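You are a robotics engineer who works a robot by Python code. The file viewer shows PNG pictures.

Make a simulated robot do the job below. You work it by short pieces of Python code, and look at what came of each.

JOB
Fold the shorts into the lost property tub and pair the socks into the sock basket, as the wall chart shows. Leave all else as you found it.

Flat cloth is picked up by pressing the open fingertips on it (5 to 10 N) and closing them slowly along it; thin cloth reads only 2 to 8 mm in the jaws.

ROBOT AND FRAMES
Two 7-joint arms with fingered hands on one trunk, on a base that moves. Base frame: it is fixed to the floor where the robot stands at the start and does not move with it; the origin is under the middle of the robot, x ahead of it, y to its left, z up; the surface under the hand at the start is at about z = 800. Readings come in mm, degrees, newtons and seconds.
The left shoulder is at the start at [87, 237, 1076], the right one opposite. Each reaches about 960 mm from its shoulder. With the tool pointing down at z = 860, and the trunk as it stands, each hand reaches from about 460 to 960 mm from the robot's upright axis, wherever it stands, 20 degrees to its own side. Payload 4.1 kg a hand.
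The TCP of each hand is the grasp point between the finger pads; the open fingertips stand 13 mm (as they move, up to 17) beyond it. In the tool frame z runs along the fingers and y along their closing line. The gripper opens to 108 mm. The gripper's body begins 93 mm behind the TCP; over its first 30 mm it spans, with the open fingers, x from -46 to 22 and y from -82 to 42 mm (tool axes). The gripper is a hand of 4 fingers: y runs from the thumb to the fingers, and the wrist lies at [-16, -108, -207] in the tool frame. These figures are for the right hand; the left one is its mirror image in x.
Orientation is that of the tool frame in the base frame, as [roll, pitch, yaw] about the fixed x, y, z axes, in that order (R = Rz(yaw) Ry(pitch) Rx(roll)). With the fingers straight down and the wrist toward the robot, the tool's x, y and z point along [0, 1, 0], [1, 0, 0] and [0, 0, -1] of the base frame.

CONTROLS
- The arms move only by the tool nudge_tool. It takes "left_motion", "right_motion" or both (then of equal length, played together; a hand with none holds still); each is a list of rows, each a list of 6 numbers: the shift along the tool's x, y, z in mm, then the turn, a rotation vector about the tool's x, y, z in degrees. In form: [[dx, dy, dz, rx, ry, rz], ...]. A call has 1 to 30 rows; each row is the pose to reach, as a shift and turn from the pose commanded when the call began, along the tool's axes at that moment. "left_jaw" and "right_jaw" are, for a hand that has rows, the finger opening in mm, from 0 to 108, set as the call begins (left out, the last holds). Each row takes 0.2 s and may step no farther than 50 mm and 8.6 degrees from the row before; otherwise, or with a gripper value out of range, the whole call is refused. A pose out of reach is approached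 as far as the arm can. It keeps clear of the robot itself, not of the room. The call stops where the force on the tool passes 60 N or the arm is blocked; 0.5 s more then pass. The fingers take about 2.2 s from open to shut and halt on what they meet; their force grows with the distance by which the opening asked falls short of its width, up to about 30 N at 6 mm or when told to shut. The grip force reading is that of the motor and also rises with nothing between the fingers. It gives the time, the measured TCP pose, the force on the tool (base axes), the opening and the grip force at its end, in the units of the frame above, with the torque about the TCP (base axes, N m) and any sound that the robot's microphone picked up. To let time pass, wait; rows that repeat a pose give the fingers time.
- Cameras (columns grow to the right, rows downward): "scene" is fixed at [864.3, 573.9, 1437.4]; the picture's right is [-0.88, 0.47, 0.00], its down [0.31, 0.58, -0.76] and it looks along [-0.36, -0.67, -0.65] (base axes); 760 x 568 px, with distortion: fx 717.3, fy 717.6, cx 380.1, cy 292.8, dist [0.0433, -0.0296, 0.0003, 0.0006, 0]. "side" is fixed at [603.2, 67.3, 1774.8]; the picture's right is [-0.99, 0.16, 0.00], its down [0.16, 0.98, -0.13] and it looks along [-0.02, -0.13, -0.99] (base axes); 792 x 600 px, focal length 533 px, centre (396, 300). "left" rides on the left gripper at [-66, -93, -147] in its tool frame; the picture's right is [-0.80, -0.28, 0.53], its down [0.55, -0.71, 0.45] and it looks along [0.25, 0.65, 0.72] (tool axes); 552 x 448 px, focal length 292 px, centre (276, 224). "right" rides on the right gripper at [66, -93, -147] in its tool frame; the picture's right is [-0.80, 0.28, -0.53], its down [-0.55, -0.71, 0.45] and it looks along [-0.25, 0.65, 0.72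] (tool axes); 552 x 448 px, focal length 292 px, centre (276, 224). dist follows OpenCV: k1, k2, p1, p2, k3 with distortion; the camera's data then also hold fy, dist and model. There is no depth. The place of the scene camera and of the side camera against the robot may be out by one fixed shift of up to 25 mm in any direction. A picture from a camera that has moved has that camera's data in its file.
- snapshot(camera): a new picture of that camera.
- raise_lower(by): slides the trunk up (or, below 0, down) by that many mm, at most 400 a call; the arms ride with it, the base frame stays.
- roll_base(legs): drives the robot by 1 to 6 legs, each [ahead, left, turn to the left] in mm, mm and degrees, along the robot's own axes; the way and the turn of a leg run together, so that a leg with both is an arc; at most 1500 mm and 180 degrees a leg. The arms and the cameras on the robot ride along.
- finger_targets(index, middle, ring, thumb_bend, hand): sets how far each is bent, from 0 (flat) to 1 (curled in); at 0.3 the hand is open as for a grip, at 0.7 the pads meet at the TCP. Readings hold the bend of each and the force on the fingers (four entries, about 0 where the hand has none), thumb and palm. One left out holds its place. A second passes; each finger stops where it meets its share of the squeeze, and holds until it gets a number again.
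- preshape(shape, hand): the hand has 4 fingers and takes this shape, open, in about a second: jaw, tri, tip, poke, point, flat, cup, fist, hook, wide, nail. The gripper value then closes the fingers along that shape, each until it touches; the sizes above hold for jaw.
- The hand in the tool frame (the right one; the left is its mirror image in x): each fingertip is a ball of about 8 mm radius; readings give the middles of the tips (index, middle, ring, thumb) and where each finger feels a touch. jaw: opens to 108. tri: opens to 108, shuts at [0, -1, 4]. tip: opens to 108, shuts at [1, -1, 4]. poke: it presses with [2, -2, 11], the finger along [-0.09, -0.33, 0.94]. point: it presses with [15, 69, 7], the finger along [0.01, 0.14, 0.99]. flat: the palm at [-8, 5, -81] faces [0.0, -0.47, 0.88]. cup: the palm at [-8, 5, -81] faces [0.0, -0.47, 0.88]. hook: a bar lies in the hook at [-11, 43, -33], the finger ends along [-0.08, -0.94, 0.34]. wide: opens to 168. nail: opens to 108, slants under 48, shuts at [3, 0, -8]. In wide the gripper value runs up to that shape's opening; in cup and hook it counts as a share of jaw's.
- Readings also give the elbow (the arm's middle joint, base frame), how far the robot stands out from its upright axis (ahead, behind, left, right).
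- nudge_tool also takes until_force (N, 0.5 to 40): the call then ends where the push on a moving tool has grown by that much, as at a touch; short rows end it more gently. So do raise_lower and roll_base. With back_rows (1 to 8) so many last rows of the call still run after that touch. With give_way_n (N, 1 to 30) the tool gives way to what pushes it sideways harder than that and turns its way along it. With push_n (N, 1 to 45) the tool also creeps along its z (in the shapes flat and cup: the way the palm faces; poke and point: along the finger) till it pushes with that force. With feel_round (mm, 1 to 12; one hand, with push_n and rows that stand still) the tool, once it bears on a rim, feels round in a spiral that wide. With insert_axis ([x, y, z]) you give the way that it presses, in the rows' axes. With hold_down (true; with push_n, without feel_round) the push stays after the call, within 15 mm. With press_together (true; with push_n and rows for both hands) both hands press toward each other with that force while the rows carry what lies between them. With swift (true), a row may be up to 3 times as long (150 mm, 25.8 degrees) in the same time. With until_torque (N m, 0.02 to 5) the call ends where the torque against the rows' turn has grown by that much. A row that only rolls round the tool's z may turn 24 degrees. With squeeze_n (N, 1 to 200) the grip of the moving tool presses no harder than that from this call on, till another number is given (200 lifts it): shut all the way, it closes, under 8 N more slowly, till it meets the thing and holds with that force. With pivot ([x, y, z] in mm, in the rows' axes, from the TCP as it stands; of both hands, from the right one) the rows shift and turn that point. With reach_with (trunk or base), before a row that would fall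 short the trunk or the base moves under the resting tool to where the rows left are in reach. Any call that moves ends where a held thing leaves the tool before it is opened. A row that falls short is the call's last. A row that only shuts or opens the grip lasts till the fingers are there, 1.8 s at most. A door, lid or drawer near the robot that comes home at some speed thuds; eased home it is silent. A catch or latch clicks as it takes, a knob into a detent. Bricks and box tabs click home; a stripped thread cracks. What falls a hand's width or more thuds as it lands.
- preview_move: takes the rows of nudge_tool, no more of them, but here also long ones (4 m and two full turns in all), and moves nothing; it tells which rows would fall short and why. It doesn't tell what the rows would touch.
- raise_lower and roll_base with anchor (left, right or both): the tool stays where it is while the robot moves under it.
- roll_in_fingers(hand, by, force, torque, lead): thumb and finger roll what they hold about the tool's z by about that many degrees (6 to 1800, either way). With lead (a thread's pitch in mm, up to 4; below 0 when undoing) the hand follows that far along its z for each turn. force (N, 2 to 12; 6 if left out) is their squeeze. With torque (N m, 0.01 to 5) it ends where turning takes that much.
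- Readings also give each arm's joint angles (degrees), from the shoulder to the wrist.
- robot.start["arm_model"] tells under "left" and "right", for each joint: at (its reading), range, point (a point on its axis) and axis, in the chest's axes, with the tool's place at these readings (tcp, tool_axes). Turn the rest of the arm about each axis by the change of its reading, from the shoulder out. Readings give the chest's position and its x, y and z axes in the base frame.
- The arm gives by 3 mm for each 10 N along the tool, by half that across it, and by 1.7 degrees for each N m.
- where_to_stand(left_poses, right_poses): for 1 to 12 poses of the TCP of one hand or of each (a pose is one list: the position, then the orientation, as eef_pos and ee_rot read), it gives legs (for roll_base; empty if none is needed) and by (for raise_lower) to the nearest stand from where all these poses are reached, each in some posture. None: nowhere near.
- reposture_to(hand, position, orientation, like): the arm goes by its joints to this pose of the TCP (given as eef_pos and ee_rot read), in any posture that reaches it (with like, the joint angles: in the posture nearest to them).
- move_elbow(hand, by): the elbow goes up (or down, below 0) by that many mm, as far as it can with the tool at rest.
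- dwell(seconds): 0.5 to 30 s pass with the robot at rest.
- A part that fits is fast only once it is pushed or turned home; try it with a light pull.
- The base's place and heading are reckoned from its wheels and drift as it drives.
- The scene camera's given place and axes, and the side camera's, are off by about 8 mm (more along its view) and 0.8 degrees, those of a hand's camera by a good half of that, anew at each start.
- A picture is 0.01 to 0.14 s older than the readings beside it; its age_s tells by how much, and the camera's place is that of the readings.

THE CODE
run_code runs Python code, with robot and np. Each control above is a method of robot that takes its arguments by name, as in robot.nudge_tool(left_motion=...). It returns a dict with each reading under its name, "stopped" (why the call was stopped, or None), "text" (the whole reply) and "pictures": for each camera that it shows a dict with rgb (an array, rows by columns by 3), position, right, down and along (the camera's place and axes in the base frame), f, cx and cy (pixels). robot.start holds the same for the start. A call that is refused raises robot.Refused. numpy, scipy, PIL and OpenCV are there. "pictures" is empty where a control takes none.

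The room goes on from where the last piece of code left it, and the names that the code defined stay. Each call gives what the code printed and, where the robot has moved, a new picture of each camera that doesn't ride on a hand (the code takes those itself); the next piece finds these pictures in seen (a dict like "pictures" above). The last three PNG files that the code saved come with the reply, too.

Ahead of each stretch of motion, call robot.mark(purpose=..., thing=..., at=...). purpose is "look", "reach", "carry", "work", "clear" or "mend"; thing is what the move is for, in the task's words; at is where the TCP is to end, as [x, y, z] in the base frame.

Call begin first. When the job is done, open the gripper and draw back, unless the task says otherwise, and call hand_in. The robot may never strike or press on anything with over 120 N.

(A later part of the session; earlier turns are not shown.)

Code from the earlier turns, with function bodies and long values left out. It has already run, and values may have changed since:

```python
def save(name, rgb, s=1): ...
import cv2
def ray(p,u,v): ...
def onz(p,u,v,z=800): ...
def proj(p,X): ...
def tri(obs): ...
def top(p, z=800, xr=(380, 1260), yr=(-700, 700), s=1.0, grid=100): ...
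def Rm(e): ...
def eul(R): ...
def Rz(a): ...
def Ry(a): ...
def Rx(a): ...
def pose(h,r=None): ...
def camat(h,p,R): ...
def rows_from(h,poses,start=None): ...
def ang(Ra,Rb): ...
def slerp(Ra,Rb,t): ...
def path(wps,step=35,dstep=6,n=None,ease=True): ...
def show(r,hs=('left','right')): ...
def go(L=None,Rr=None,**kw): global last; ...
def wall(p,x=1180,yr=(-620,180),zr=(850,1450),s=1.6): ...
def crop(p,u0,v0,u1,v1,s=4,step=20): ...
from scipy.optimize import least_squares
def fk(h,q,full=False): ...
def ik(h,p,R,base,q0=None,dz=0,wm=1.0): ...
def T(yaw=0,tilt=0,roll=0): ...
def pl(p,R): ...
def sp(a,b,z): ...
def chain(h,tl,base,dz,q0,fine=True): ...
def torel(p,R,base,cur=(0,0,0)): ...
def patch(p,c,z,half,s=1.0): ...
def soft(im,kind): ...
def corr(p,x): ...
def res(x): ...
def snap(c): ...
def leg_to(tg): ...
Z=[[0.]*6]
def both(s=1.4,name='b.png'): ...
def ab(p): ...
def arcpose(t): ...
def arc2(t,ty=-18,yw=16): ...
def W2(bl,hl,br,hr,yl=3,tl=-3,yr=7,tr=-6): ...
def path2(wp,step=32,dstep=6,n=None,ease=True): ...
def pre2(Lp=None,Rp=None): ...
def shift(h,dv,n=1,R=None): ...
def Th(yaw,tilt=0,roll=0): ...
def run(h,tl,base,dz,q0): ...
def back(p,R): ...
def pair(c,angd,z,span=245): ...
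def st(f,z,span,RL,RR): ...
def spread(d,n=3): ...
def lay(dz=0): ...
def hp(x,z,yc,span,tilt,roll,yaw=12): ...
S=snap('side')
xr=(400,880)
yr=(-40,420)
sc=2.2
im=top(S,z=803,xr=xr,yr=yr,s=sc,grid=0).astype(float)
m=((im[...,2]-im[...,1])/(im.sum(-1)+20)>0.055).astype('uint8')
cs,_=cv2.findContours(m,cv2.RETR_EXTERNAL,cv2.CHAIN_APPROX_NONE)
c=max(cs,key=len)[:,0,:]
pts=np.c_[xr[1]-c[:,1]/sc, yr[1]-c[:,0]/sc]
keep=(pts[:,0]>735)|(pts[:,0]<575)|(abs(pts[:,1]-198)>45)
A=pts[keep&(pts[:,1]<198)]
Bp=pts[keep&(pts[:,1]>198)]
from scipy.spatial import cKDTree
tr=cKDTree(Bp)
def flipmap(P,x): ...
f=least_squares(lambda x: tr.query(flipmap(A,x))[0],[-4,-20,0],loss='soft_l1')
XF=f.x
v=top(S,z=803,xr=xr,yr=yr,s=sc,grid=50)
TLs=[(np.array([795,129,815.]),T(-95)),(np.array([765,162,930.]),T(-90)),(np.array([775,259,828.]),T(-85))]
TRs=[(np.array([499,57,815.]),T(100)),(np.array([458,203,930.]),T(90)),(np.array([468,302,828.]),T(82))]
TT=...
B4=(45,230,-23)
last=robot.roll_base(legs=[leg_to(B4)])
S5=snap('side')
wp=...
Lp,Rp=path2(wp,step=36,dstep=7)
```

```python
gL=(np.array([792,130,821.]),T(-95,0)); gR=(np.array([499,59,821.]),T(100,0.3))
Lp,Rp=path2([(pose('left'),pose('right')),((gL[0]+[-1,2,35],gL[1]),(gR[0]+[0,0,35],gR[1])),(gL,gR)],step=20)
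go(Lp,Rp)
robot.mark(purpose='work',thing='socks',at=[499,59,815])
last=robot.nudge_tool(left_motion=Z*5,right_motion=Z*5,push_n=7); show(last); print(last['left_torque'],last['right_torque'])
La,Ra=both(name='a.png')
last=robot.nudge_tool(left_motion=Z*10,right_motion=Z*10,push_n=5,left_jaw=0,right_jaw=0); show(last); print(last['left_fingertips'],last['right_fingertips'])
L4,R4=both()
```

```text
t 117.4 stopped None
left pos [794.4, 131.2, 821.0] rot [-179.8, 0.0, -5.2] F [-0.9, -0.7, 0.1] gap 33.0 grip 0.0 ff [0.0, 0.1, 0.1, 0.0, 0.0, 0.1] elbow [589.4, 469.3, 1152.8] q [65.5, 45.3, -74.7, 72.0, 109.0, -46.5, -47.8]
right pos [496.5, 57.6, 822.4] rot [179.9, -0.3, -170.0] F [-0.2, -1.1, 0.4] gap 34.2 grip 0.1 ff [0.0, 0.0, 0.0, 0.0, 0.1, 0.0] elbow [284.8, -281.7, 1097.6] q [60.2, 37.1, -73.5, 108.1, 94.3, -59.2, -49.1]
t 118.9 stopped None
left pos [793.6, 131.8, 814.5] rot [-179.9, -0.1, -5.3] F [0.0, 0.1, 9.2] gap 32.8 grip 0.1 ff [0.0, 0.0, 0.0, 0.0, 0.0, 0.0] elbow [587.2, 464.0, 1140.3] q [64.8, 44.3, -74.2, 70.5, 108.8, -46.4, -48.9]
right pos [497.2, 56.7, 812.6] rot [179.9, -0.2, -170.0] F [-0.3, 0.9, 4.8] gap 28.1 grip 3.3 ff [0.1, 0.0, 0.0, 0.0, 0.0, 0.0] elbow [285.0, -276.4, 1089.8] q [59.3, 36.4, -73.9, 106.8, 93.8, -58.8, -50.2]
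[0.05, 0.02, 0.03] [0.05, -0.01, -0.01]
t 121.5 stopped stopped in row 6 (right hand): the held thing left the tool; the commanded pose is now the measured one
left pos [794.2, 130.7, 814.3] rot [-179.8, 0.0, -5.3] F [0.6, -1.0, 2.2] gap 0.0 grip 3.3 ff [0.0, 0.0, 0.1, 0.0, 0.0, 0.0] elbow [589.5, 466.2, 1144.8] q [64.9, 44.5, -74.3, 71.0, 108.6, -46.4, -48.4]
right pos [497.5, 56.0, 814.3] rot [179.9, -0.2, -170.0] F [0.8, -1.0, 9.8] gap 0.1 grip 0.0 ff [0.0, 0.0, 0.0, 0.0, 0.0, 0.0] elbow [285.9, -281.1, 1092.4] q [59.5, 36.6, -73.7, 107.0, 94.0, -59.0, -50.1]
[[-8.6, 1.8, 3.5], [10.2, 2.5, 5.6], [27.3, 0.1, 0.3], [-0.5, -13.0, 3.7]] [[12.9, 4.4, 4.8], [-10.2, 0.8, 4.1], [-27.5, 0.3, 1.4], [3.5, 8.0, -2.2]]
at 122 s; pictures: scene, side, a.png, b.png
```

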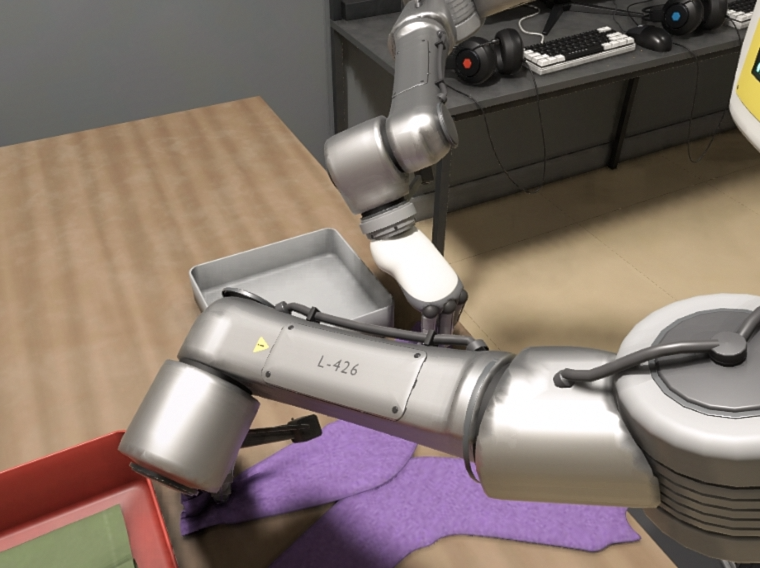

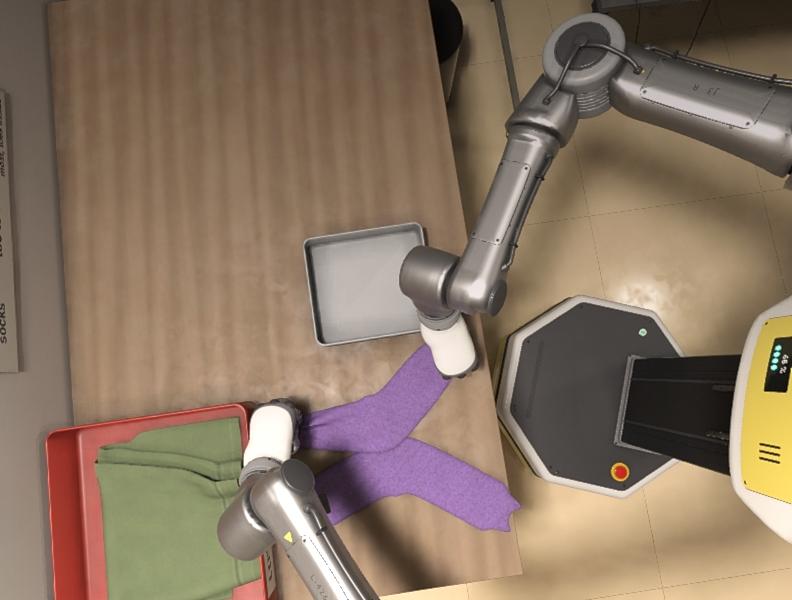

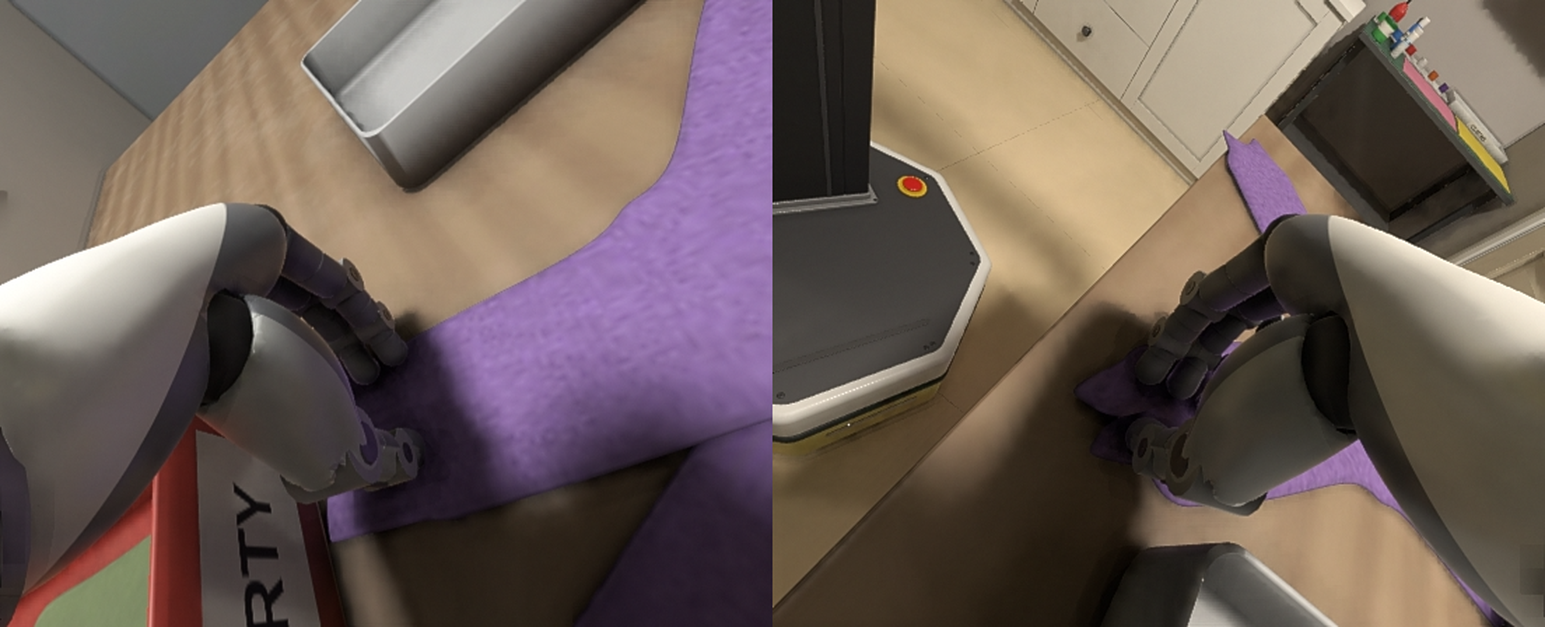

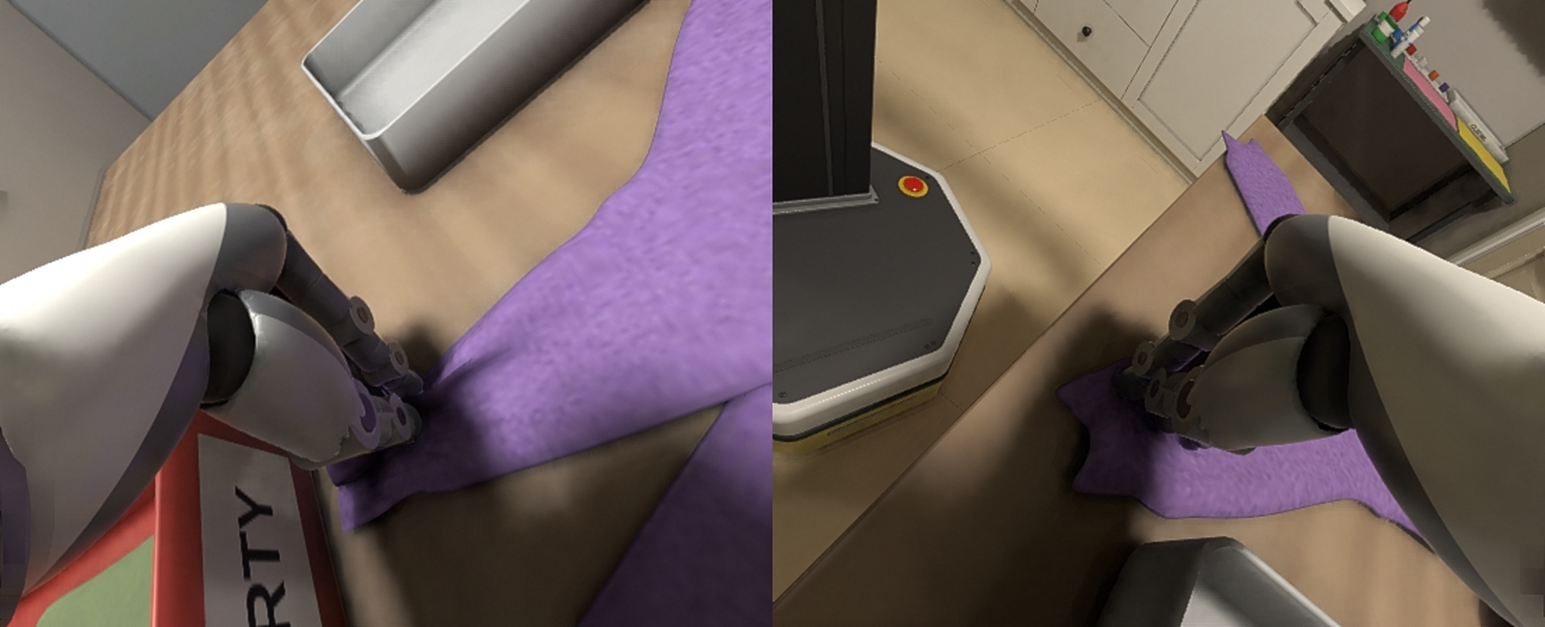

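```python
robot.mark(purpose='mend',thing='socks',at=[499,62,815])
pr_,Rr0=pose('right')
Rp=[(pr_+[0,2,10],Rr0),(pr_+[0,5,18],T(100,1))]
Lp=[pose('left')]*2
last=robot.nudge_tool(left_motion=Z*2,right_motion=rows_from('right',Rp),left_jaw=0); show(last)
last=robot.nudge_tool(right_motion=Z*2,right_jaw=46); show(last); print(last['left_fingertips'],last['right_fingertips'])
L4,R4=both()
save('a.png',top(R4,z=803,xr=(430,590),yr=(-20,160),s=4,grid=20))
```

```text
t 122.8 stopped None
left pos [793.8, 130.9, 814.5] rot [-179.8, 0.0, -5.3] F [-0.4, -0.2, 1.6] gap 0.0 grip 30.0 ff [0.1, 0.0, 0.0, 0.0, 0.0, 0.0] elbow [585.9, 465.3, 1143.8] q [64.9, 44.6, -74.4, 71.1, 108.6, -46.4, -48.3]
right pos [498.0, 62.1, 829.4] rot [178.9, 0.0, -170.0] F [0.1, -0.1, 0.4] gap 0.1 grip 29.1 ff [0.0, 0.1, 0.1, 0.0, 0.0, 0.1] elbow [287.3, -282.1, 1098.2] q [60.0, 37.1, -72.5, 108.3, 95.1, -59.3, -49.4]
t 124.6 stopped None
left pos [793.7, 130.8, 814.4] rot [-179.8, 0.0, -5.3] F [0.2, 0.5, 2.4] gap 0.0 grip 29.6 ff [0.0, 0.1, 0.0, 0.0, 0.1, 0.1] elbow [585.9, 465.3, 1143.8] q [64.9, 44.6, -74.4, 71.2, 108.6, -46.4, -48.3]
right pos [497.8, 62.3, 829.2] rot [178.9, 0.0, -170.0] F [0.2, -0.5, 0.5] gap 45.9 grip 0.0 ff [0.0, 0.1, 0.0, 0.0, 0.0, 0.1] elbow [282.7, -278.7, 1097.0] q [60.0, 37.1, -72.6, 108.3, 95.1, -59.3, -49.4]
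[[-9.6, 4.8, 5.1], [11.9, 1.3, 5.5], [27.3, 0.1, 0.3], [-1.3, -4.8, 3.5]] [[8.3, 31.0, 3.8], [-9.3, 30.6, 3.8], [-27.9, 32.2, 0.2], [-3.0, -31.2, 3.6]]
at 125 s; pictures: scene, side, b.png, a.png
```

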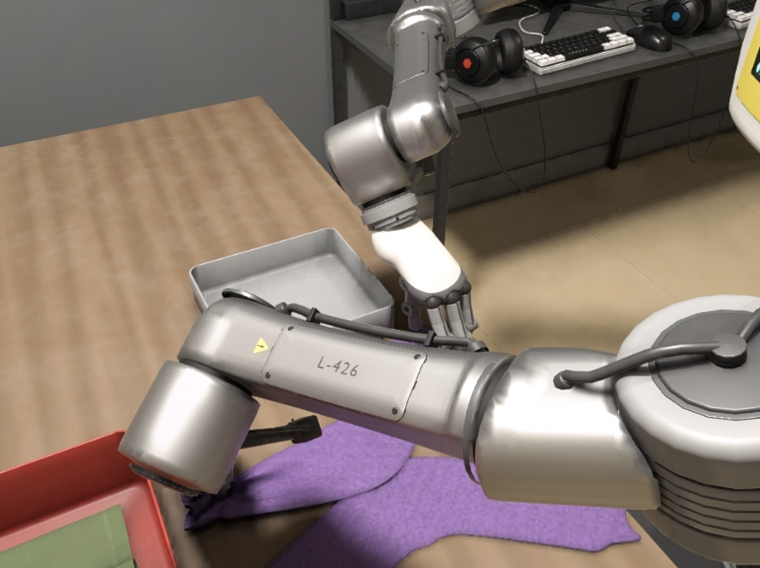

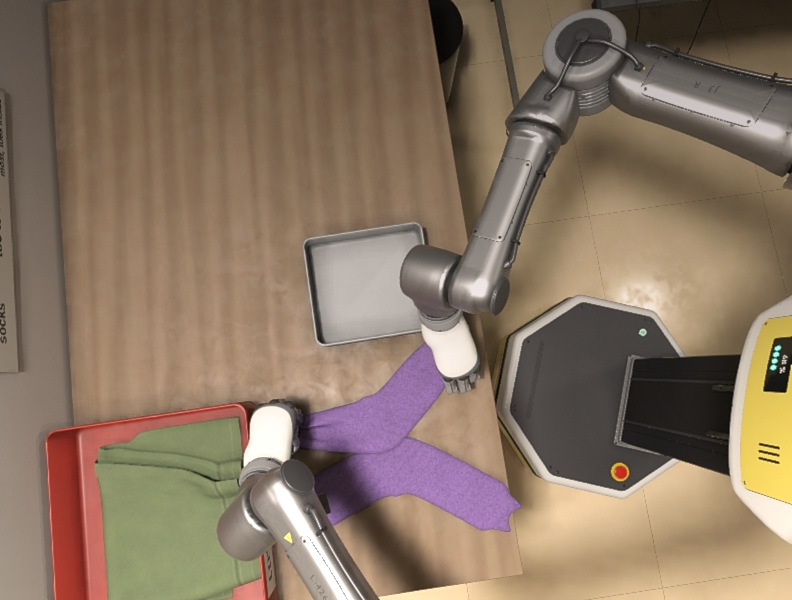

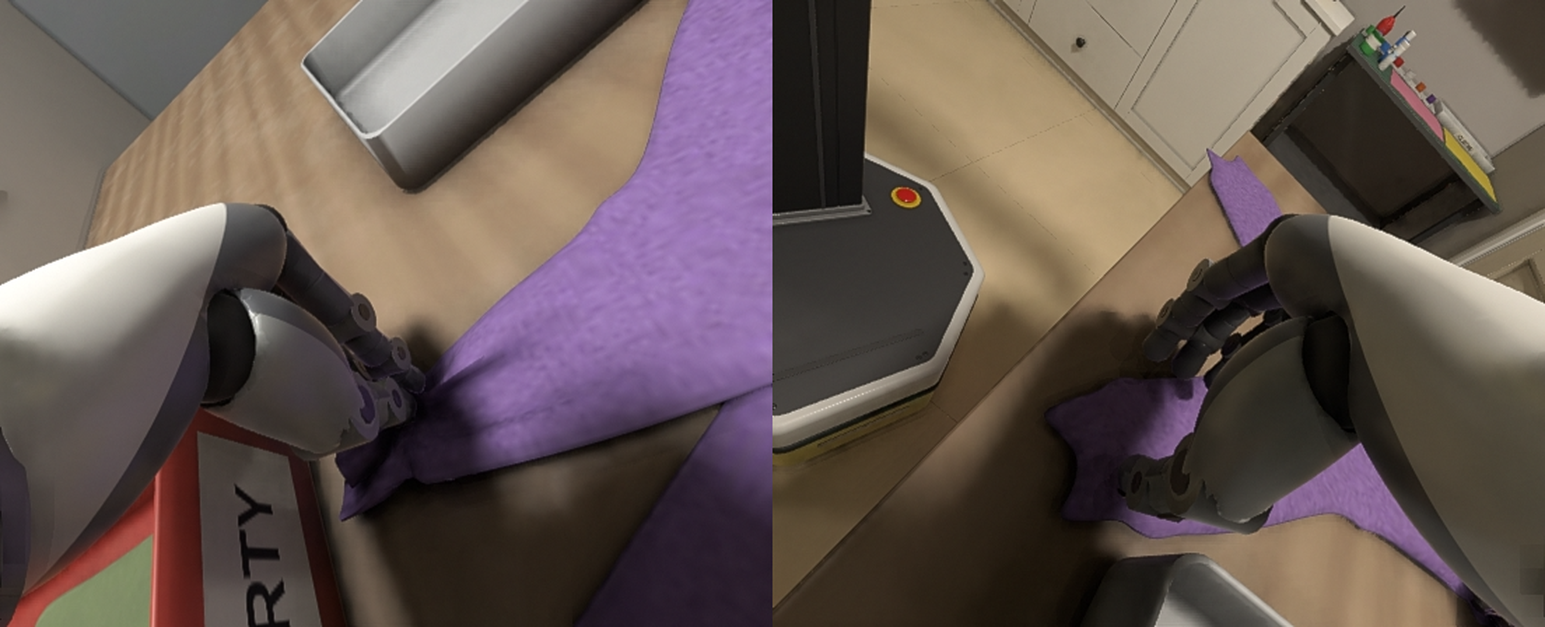

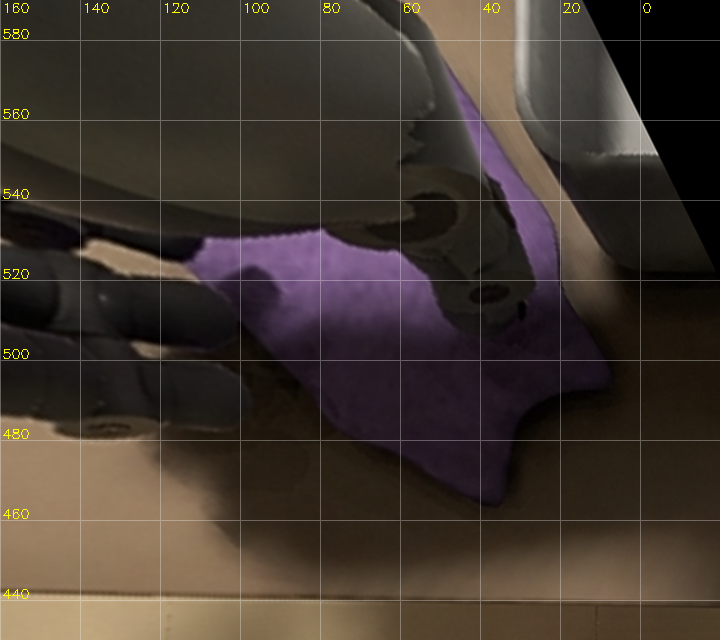

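```python
Rp=path([pose('right'),(np.array([504,52,824.]),T(86,0.4)),(np.array([504,52,819.]),T(85,0.4))],n=4)
go(Rr=Rp)
last=robot.nudge_tool(right_motion=Z*5,push_n=7); show(last,['right']); print(last['right_torque'],last['right_fingertips'])
R4=snap('right'); save('b.png',R4['rgb'],1.6)
```

```text
t 125.9 stopped None
right pos [503.8, 51.4, 819.5] rot [179.7, -0.1, 174.8] F [1.1, -0.3, 0.1] gap 46.0 grip 0.1 ff [0.0, 0.0, 0.0, 0.0, 0.0, 0.0] elbow [261.8, -295.0, 1084.9] q [56.8, 39.7, -73.5, 112.1, 83.0, -52.8, -31.7]
t 127.4 stopped None
right pos [503.3, 52.1, 812.6] rot [179.7, 0.1, 175.1] F [-0.9, 0.0, 8.4] gap 46.1 grip 0.0 ff [0.1, 0.1, 0.1, 0.0, 0.0, 0.1] elbow [264.4, -291.6, 1080.1] q [56.4, 39.3, -73.8, 111.5, 82.5, -52.4, -32.2]
[-0.02, 0.01, -0.01] [[8.3, 31.0, 3.8], [-9.7, 30.1, 4.3], [-27.9, 32.2, 0.2], [-2.9, -32.1, 3.1]]
at 127 s; pictures: scene, side, b.png
```

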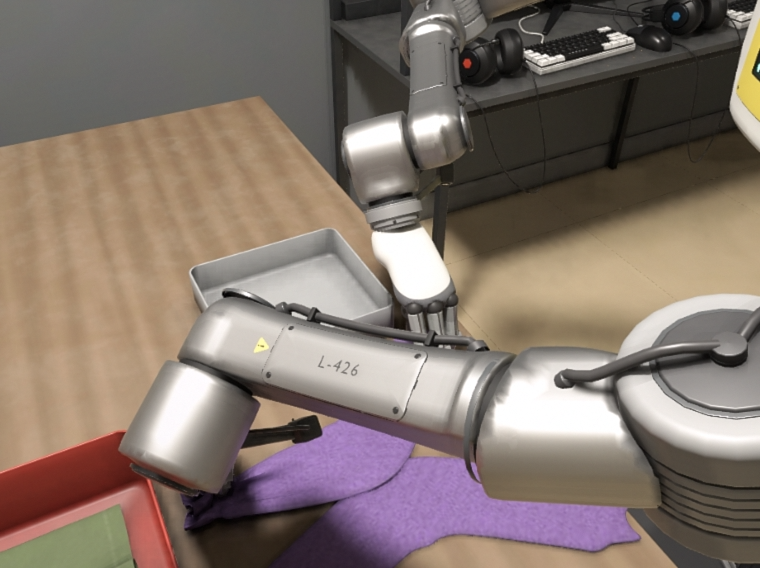

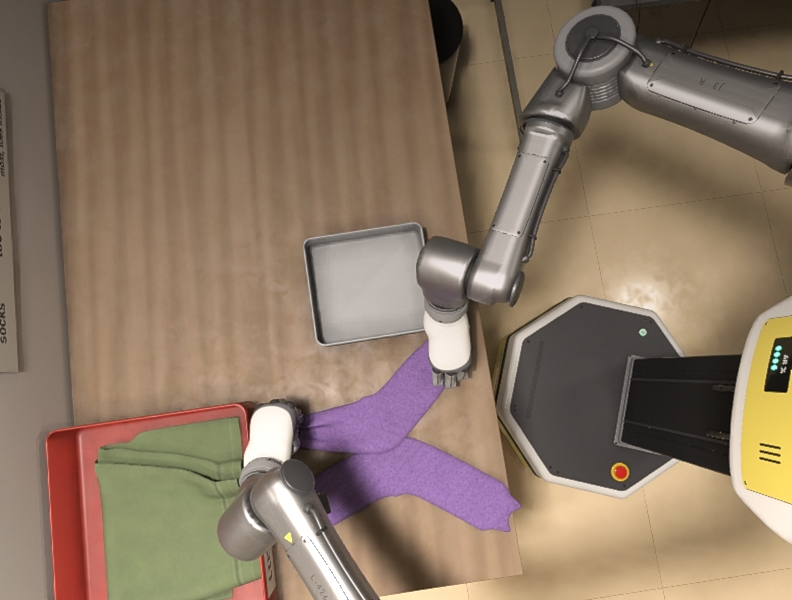

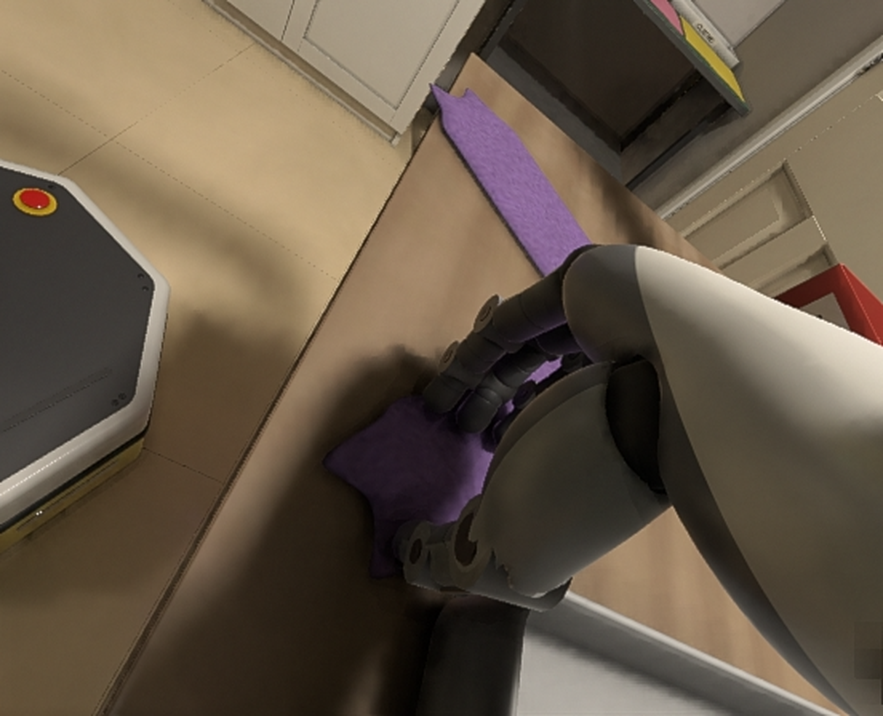

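```python
last=robot.nudge_tool(right_motion=Z*12,push_n=6,right_jaw=0); show(last); print(last['right_fingertips'])
if last['right_finger_force']<20 and last['stopped'] is None:
    last=robot.nudge_tool(right_motion=Z*3,push_n=3.5,right_jaw=0); show(last); print(last['right_fingertips'])
La,Ra=both(name='a.png')
if last['right_finger_force']>20:
    robot.mark(purpose='carry',thing='socks',at=[468,304,828])
    Lp,Rp=path2([(pose('left'),pose('right')),((np.array([790,133,862.]),T(-95)),(np.array([497,70,862.]),T(85)))],n=4)
    go(Lp,Rp)
    L4,R4=both()
```

```text
t 130.3 stopped None
left pos [793.5, 130.7, 814.5] rot [-179.8, 0.0, -5.3] F [0.2, 0.4, 1.6] gap 0.0 grip 30.1 ff [0.0, 0.0, 0.0, 0.0, 0.0, 0.0] elbow [588.1, 469.6, 1147.0] q [64.9, 44.6, -74.4, 71.1, 108.6, -46.4, -48.3]
right pos [504.1, 52.7, 815.3] rot [179.7, 0.2, 175.1] F [1.4, -0.1, 5.1] gap 0.1 grip 30.2 ff [0.0, 0.0, 0.1, 0.1, 0.0, 0.0] elbow [263.1, -294.3, 1083.8] q [56.5, 39.4, -73.7, 111.6, 82.6, -52.5, -32.1]
[[11.1, 2.8, 5.0], [-7.3, 5.1, 4.7], [-27.1, 0.4, -0.2], [0.6, -10.0, 4.6]]
t 131.9 stopped None
left pos [790.0, 133.2, 860.8] rot [-179.8, -0.1, -5.3] F [-0.7, -0.4, 0.4] gap 0.0 grip 29.6 ff [0.0, 0.0, 0.1, 0.0, 0.0, 0.1] elbow [590.7, 486.9, 1173.2] q [67.3, 48.9, -73.7, 77.7, 107.7, -47.9, -43.2]
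right pos [497.6, 70.4, 858.6] rot [179.8, 0.0, 175.1] F [0.1, -0.4, 0.5] gap 0.1 grip 29.8 ff [0.0, 0.0, 0.0, 0.0, 0.1, 0.0] elbow [271.9, -293.6, 1099.6] q [59.3, 40.0, -72.0, 116.9, 82.4, -54.7, -25.7]
at 132 s; pictures: scene, side, a.png, b.png
```

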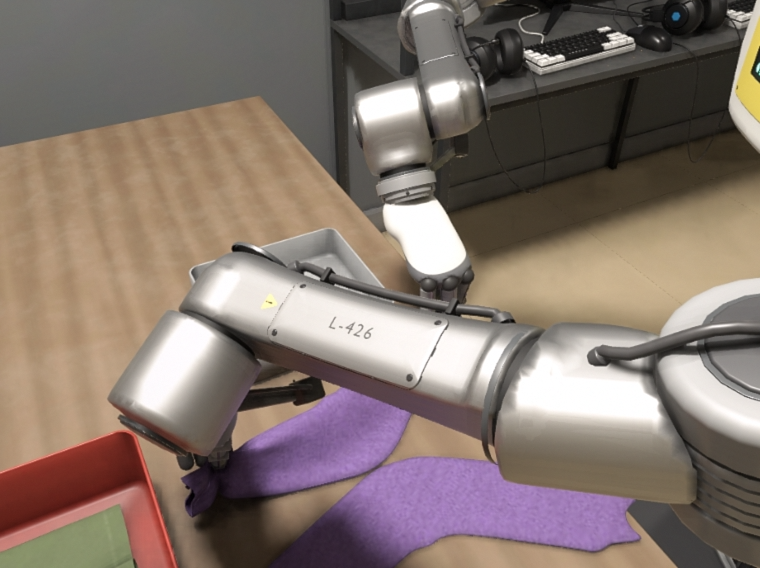

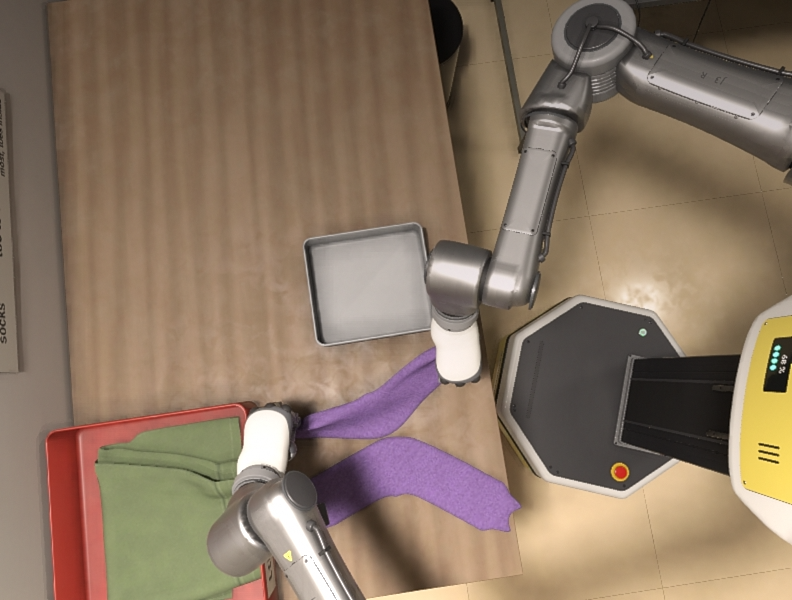

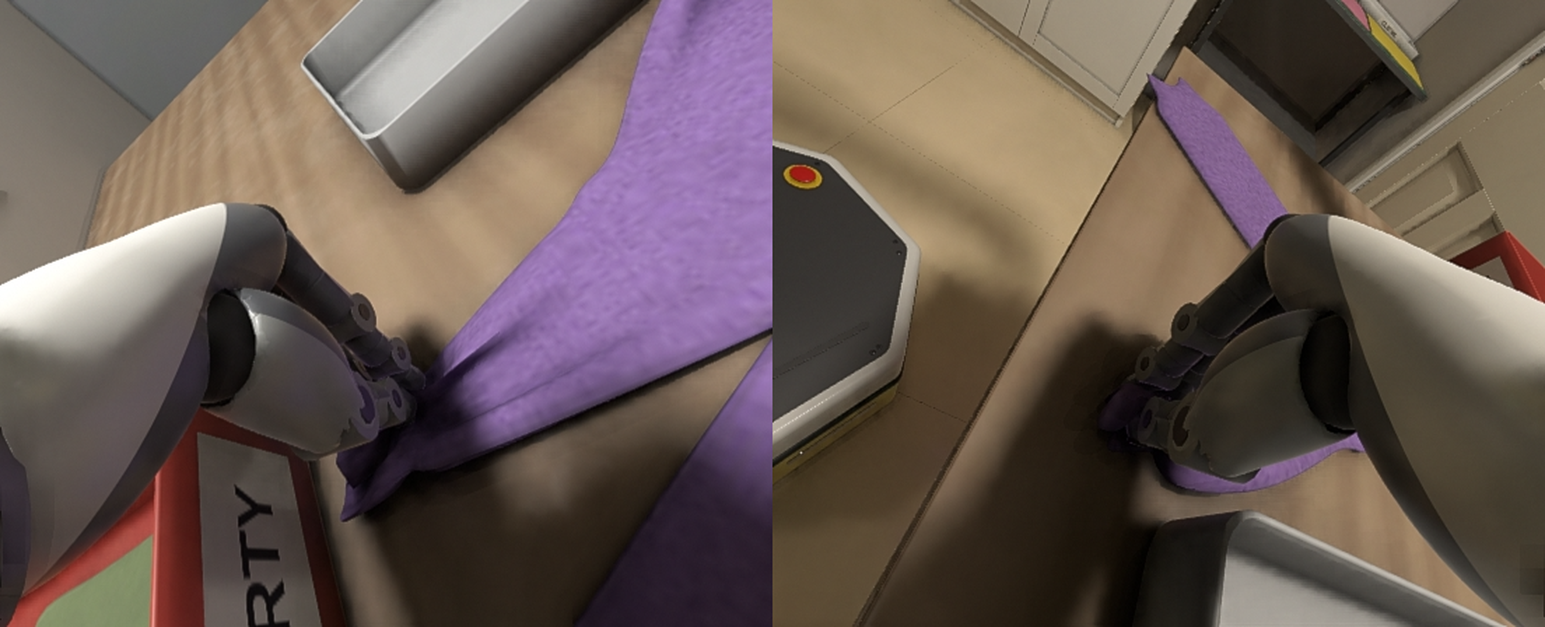

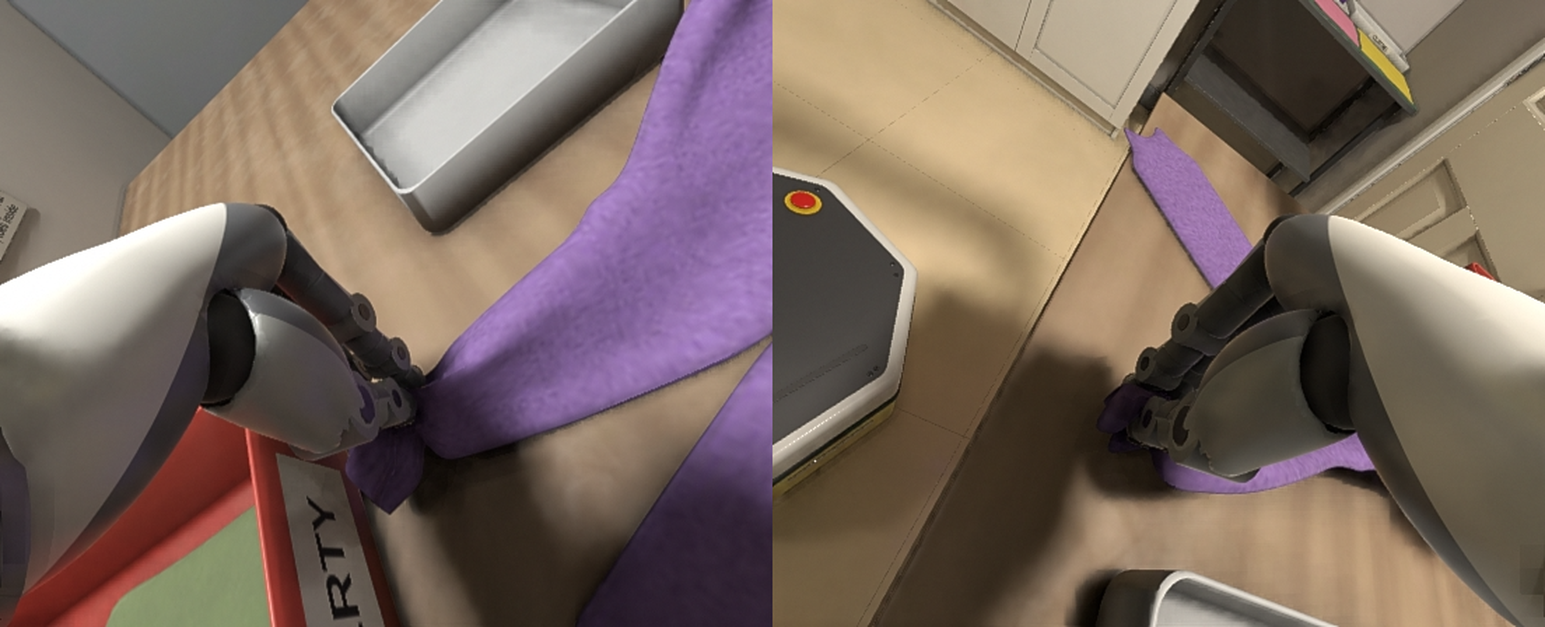

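```python
Lp,Rp=path2([(pose('left'),pose('right')),((np.array([782,140,920.]),T(-92)),(np.array([481,120,920.]),T(85))),((np.array([765,162,935.]),T(-85)),(np.array([464,203,935.]),T(82)))],step=22)
if pre2(Lp,Rp):
    go(Lp,Rp)
    L4,R4=both()
```

```text
every row is in reach
t 134.9 stopped None
left pos [765.2, 162.5, 935.5] rot [180.0, 0.3, 5.1] F [0.0, -0.1, 0.7] gap 0.0 grip 30.3 ff [0.0, 0.1, 0.1, 0.1, 0.1, 0.1] elbow [576.8, 547.9, 1230.9] q [73.0, 61.4, -79.0, 96.9, 100.3, -41.1, -18.9]
right pos [465.1, 201.0, 934.7] rot [-179.9, -0.3, 172.0] F [-0.2, -0.3, 0.2] gap 0.1 grip 29.9 ff [0.0, 0.1, 0.0, 0.1, 0.0, 0.0] elbow [340.1, -227.8, 1107.3] q [66.2, 27.2, -72.1, 125.3, 69.4, -60.8, 3.9]
at 135 s; pictures: scene, side, b.png
```

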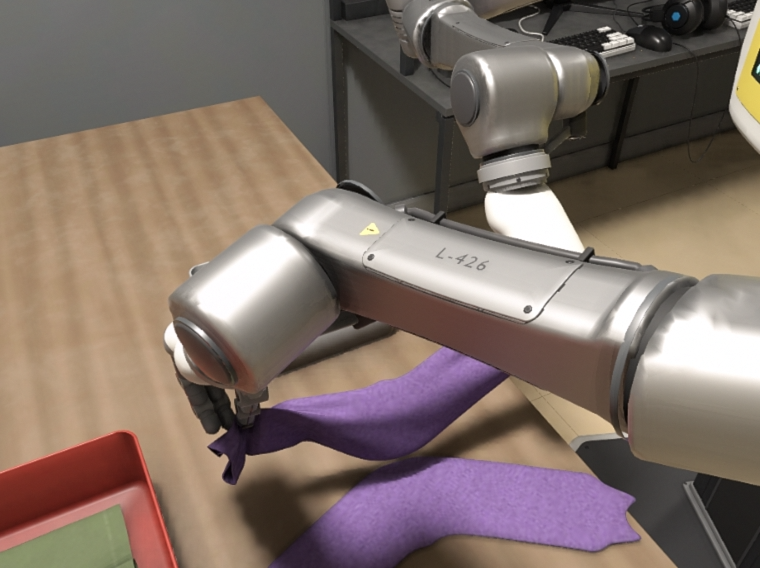

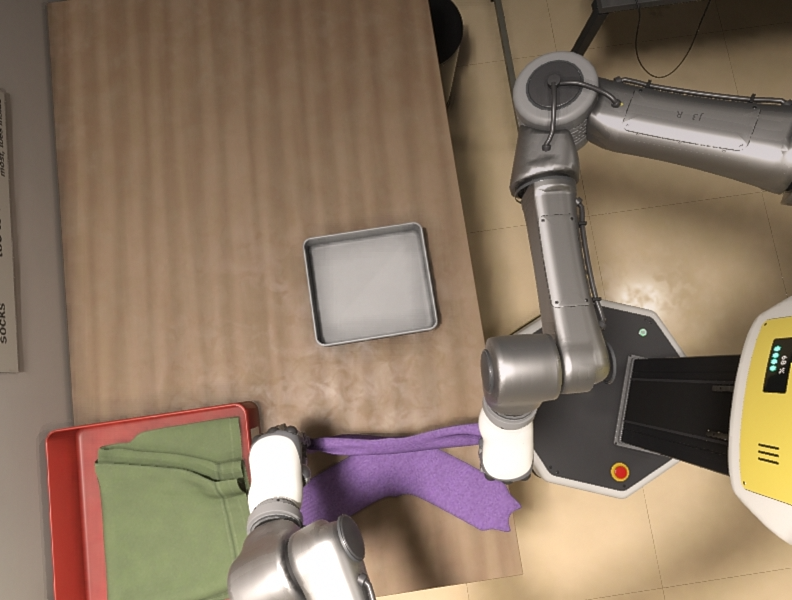

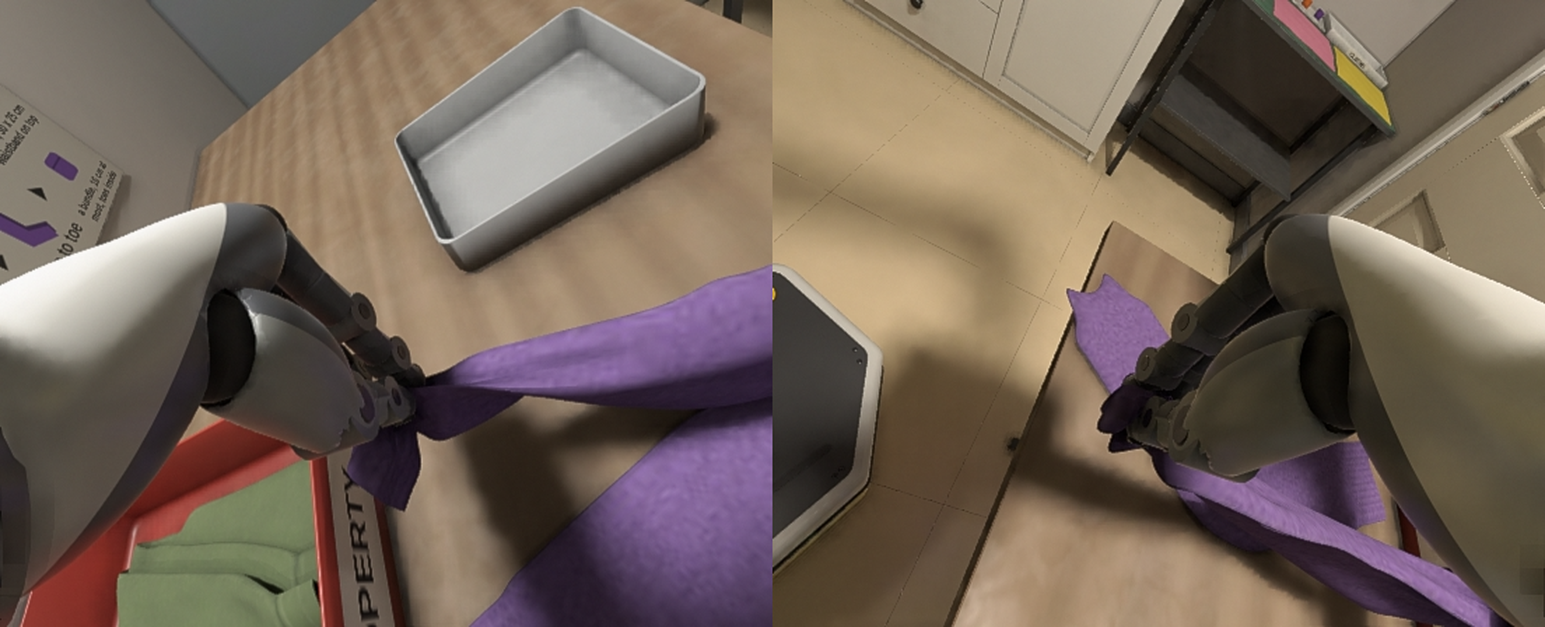

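```python
N=snap('scene')
o,d=ray(N,385,460); t=(182-o[1])/d[1]; hb=o+t*d; print('heel bottom',hb)
zt=935-(hb[2]-803); print(zt)
zt=float(np.clip(zt,895,925))
wp=[(pose('left'),pose('right')),((np.array([765,160,zt]),T(-85)),(np.array([464,201,zt]),T(82))),
    ((np.array([769,205,zt-28]),T(-84)),(np.array([466,247,zt-28]),T(81))),
    ((np.array([773,258,838.]),T(-82)),(np.array([469,302,838.]),T(80)))]
Lp,Rp=path2(wp,step=16)
if pre2(Lp,Rp):
    go(Lp,Rp)
    L4,R4=both()
    S=snap('side'); v=top(S,z=806,xr=xr,yr=yr,s=sc,grid=50)
    for q in Bp[::6]: cv2.circle(v,(int((yr[1]-q[1])*sc),int((xr[1]-q[0])*sc)),1,(0,255,0),-1)
    save('a.png',v)
```

```text
heel bottom [631.10718522 182.         809.17506106]
928.8249389445612
every row is in reach
t 138.6 stopped None
left pos [771.6, 258.5, 838.4] rot [179.8, 0.0, 7.9] F [-0.4, -0.6, -0.2] gap 0.0 grip 30.4 ff [0.1, 0.1, 0.1, 0.1, 0.0, 0.0] elbow [554.5, 593.9, 1191.4] q [60.7, 65.6, -78.7, 94.2, 102.0, -34.2, -30.7]
right pos [467.5, 301.4, 839.1] rot [-180.0, 0.1, 169.5] F [0.5, -0.7, 0.4] gap 0.1 grip 30.1 ff [0.0, 0.0, 0.0, 0.0, 0.0, 0.0] elbow [348.6, -129.6, 1037.4] q [59.3, 11.0, -81.6, 110.9, 52.8, -57.7, 8.4]
at 139 s; pictures: scene, side, b.png, a.png
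```

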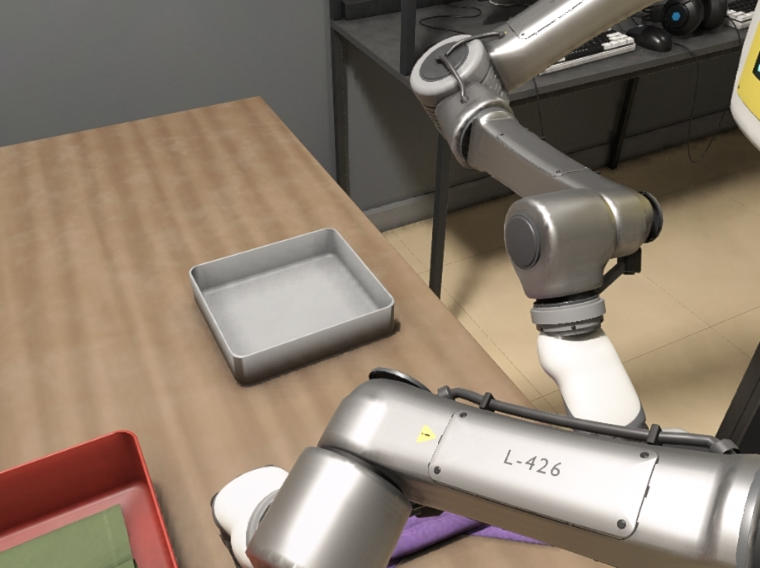

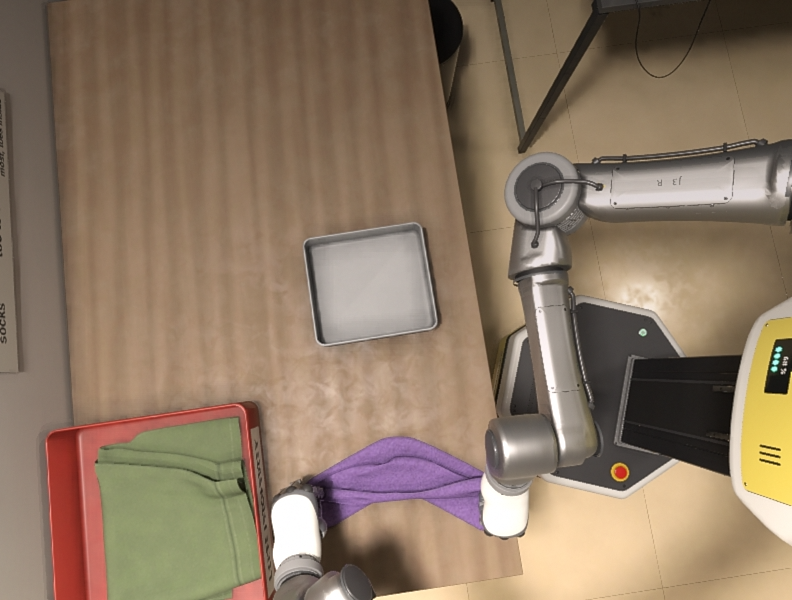

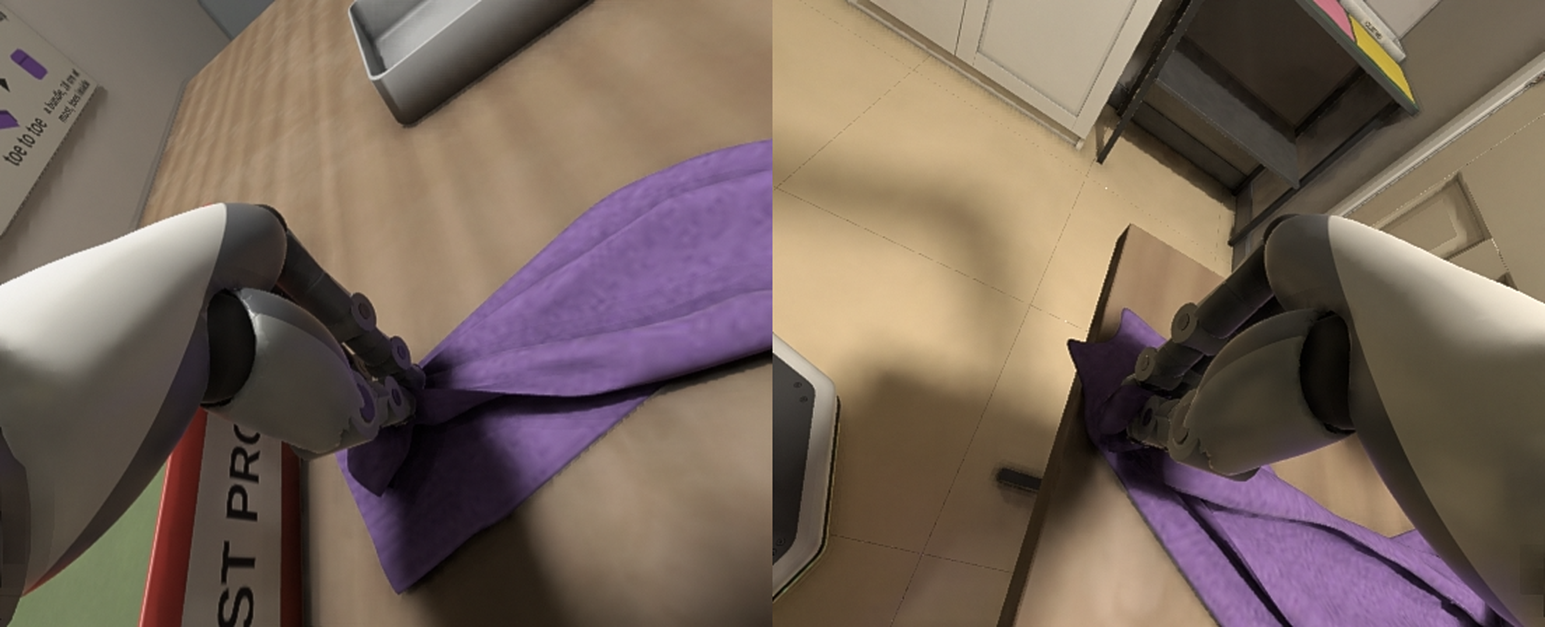

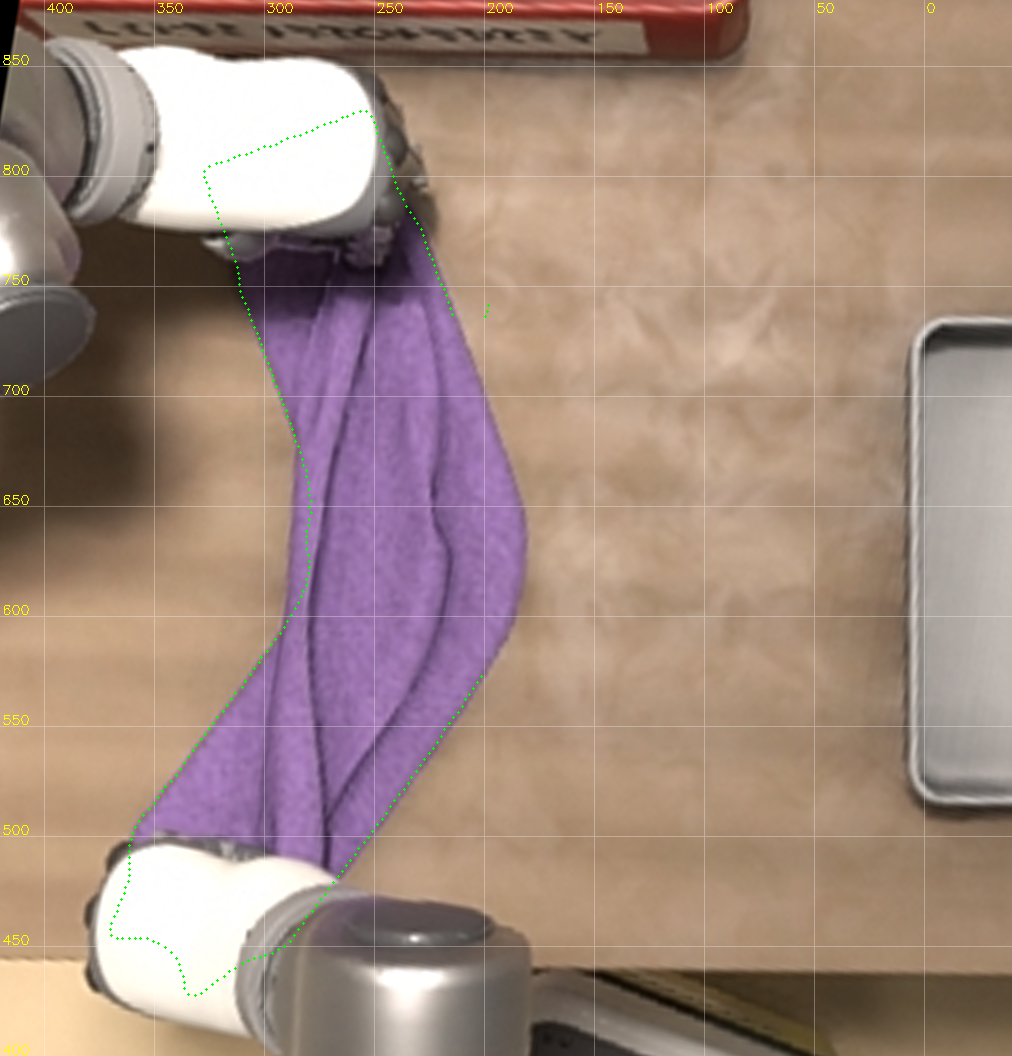

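```python
pl_,Rl=pose('left'); pr_,Rr0=pose('right')
Lp,Rp=path2([((pl_,Rl),(pr_,Rr0)),((pl_+[-1,-12,2],Rl),(pr_+[1,-12,2],Rr0)),((pl_+[-1,-20,-6],Rl),(pr_+[2,-20,-6],Rr0))],n=4)
go(Lp,Rp)
def sockview(z=806):
    S=snap('side'); v=top(S,z=z,xr=xr,yr=yr,s=sc,grid=50)
    for q in Bp[::6]: cv2.circle(v,(int((yr[1]-q[1])*sc),int((xr[1]-q[0])*sc)),1,(0,255,0),-1)
    save('a.png',v); return S
L4,R4=both(); S=sockview()
```

```text
t 139.9 stopped None
left pos [772.3, 237.7, 832.3] rot [179.8, 0.0, 7.9] F [0.3, 0.2, 0.6] gap 0.0 grip 30.4 ff [0.0, 0.0, 0.1, 0.1, 0.0, 0.0] elbow [559.9, 580.6, 1184.0] q [61.3, 63.1, -79.2, 93.2, 99.8, -33.7, -28.2]
right pos [470.2, 284.8, 832.0] rot [-180.0, 0.1, 169.5] F [0.4, 0.4, -0.1] gap 0.1 grip 29.8 ff [0.0, 0.0, 0.0, 0.1, 0.0, 0.1] elbow [344.6, -145.9, 1036.2] q [58.7, 13.3, -81.6, 111.5, 53.5, -56.6, 6.7]
at 140 s; pictures: scene, side, b.png, a.png
```

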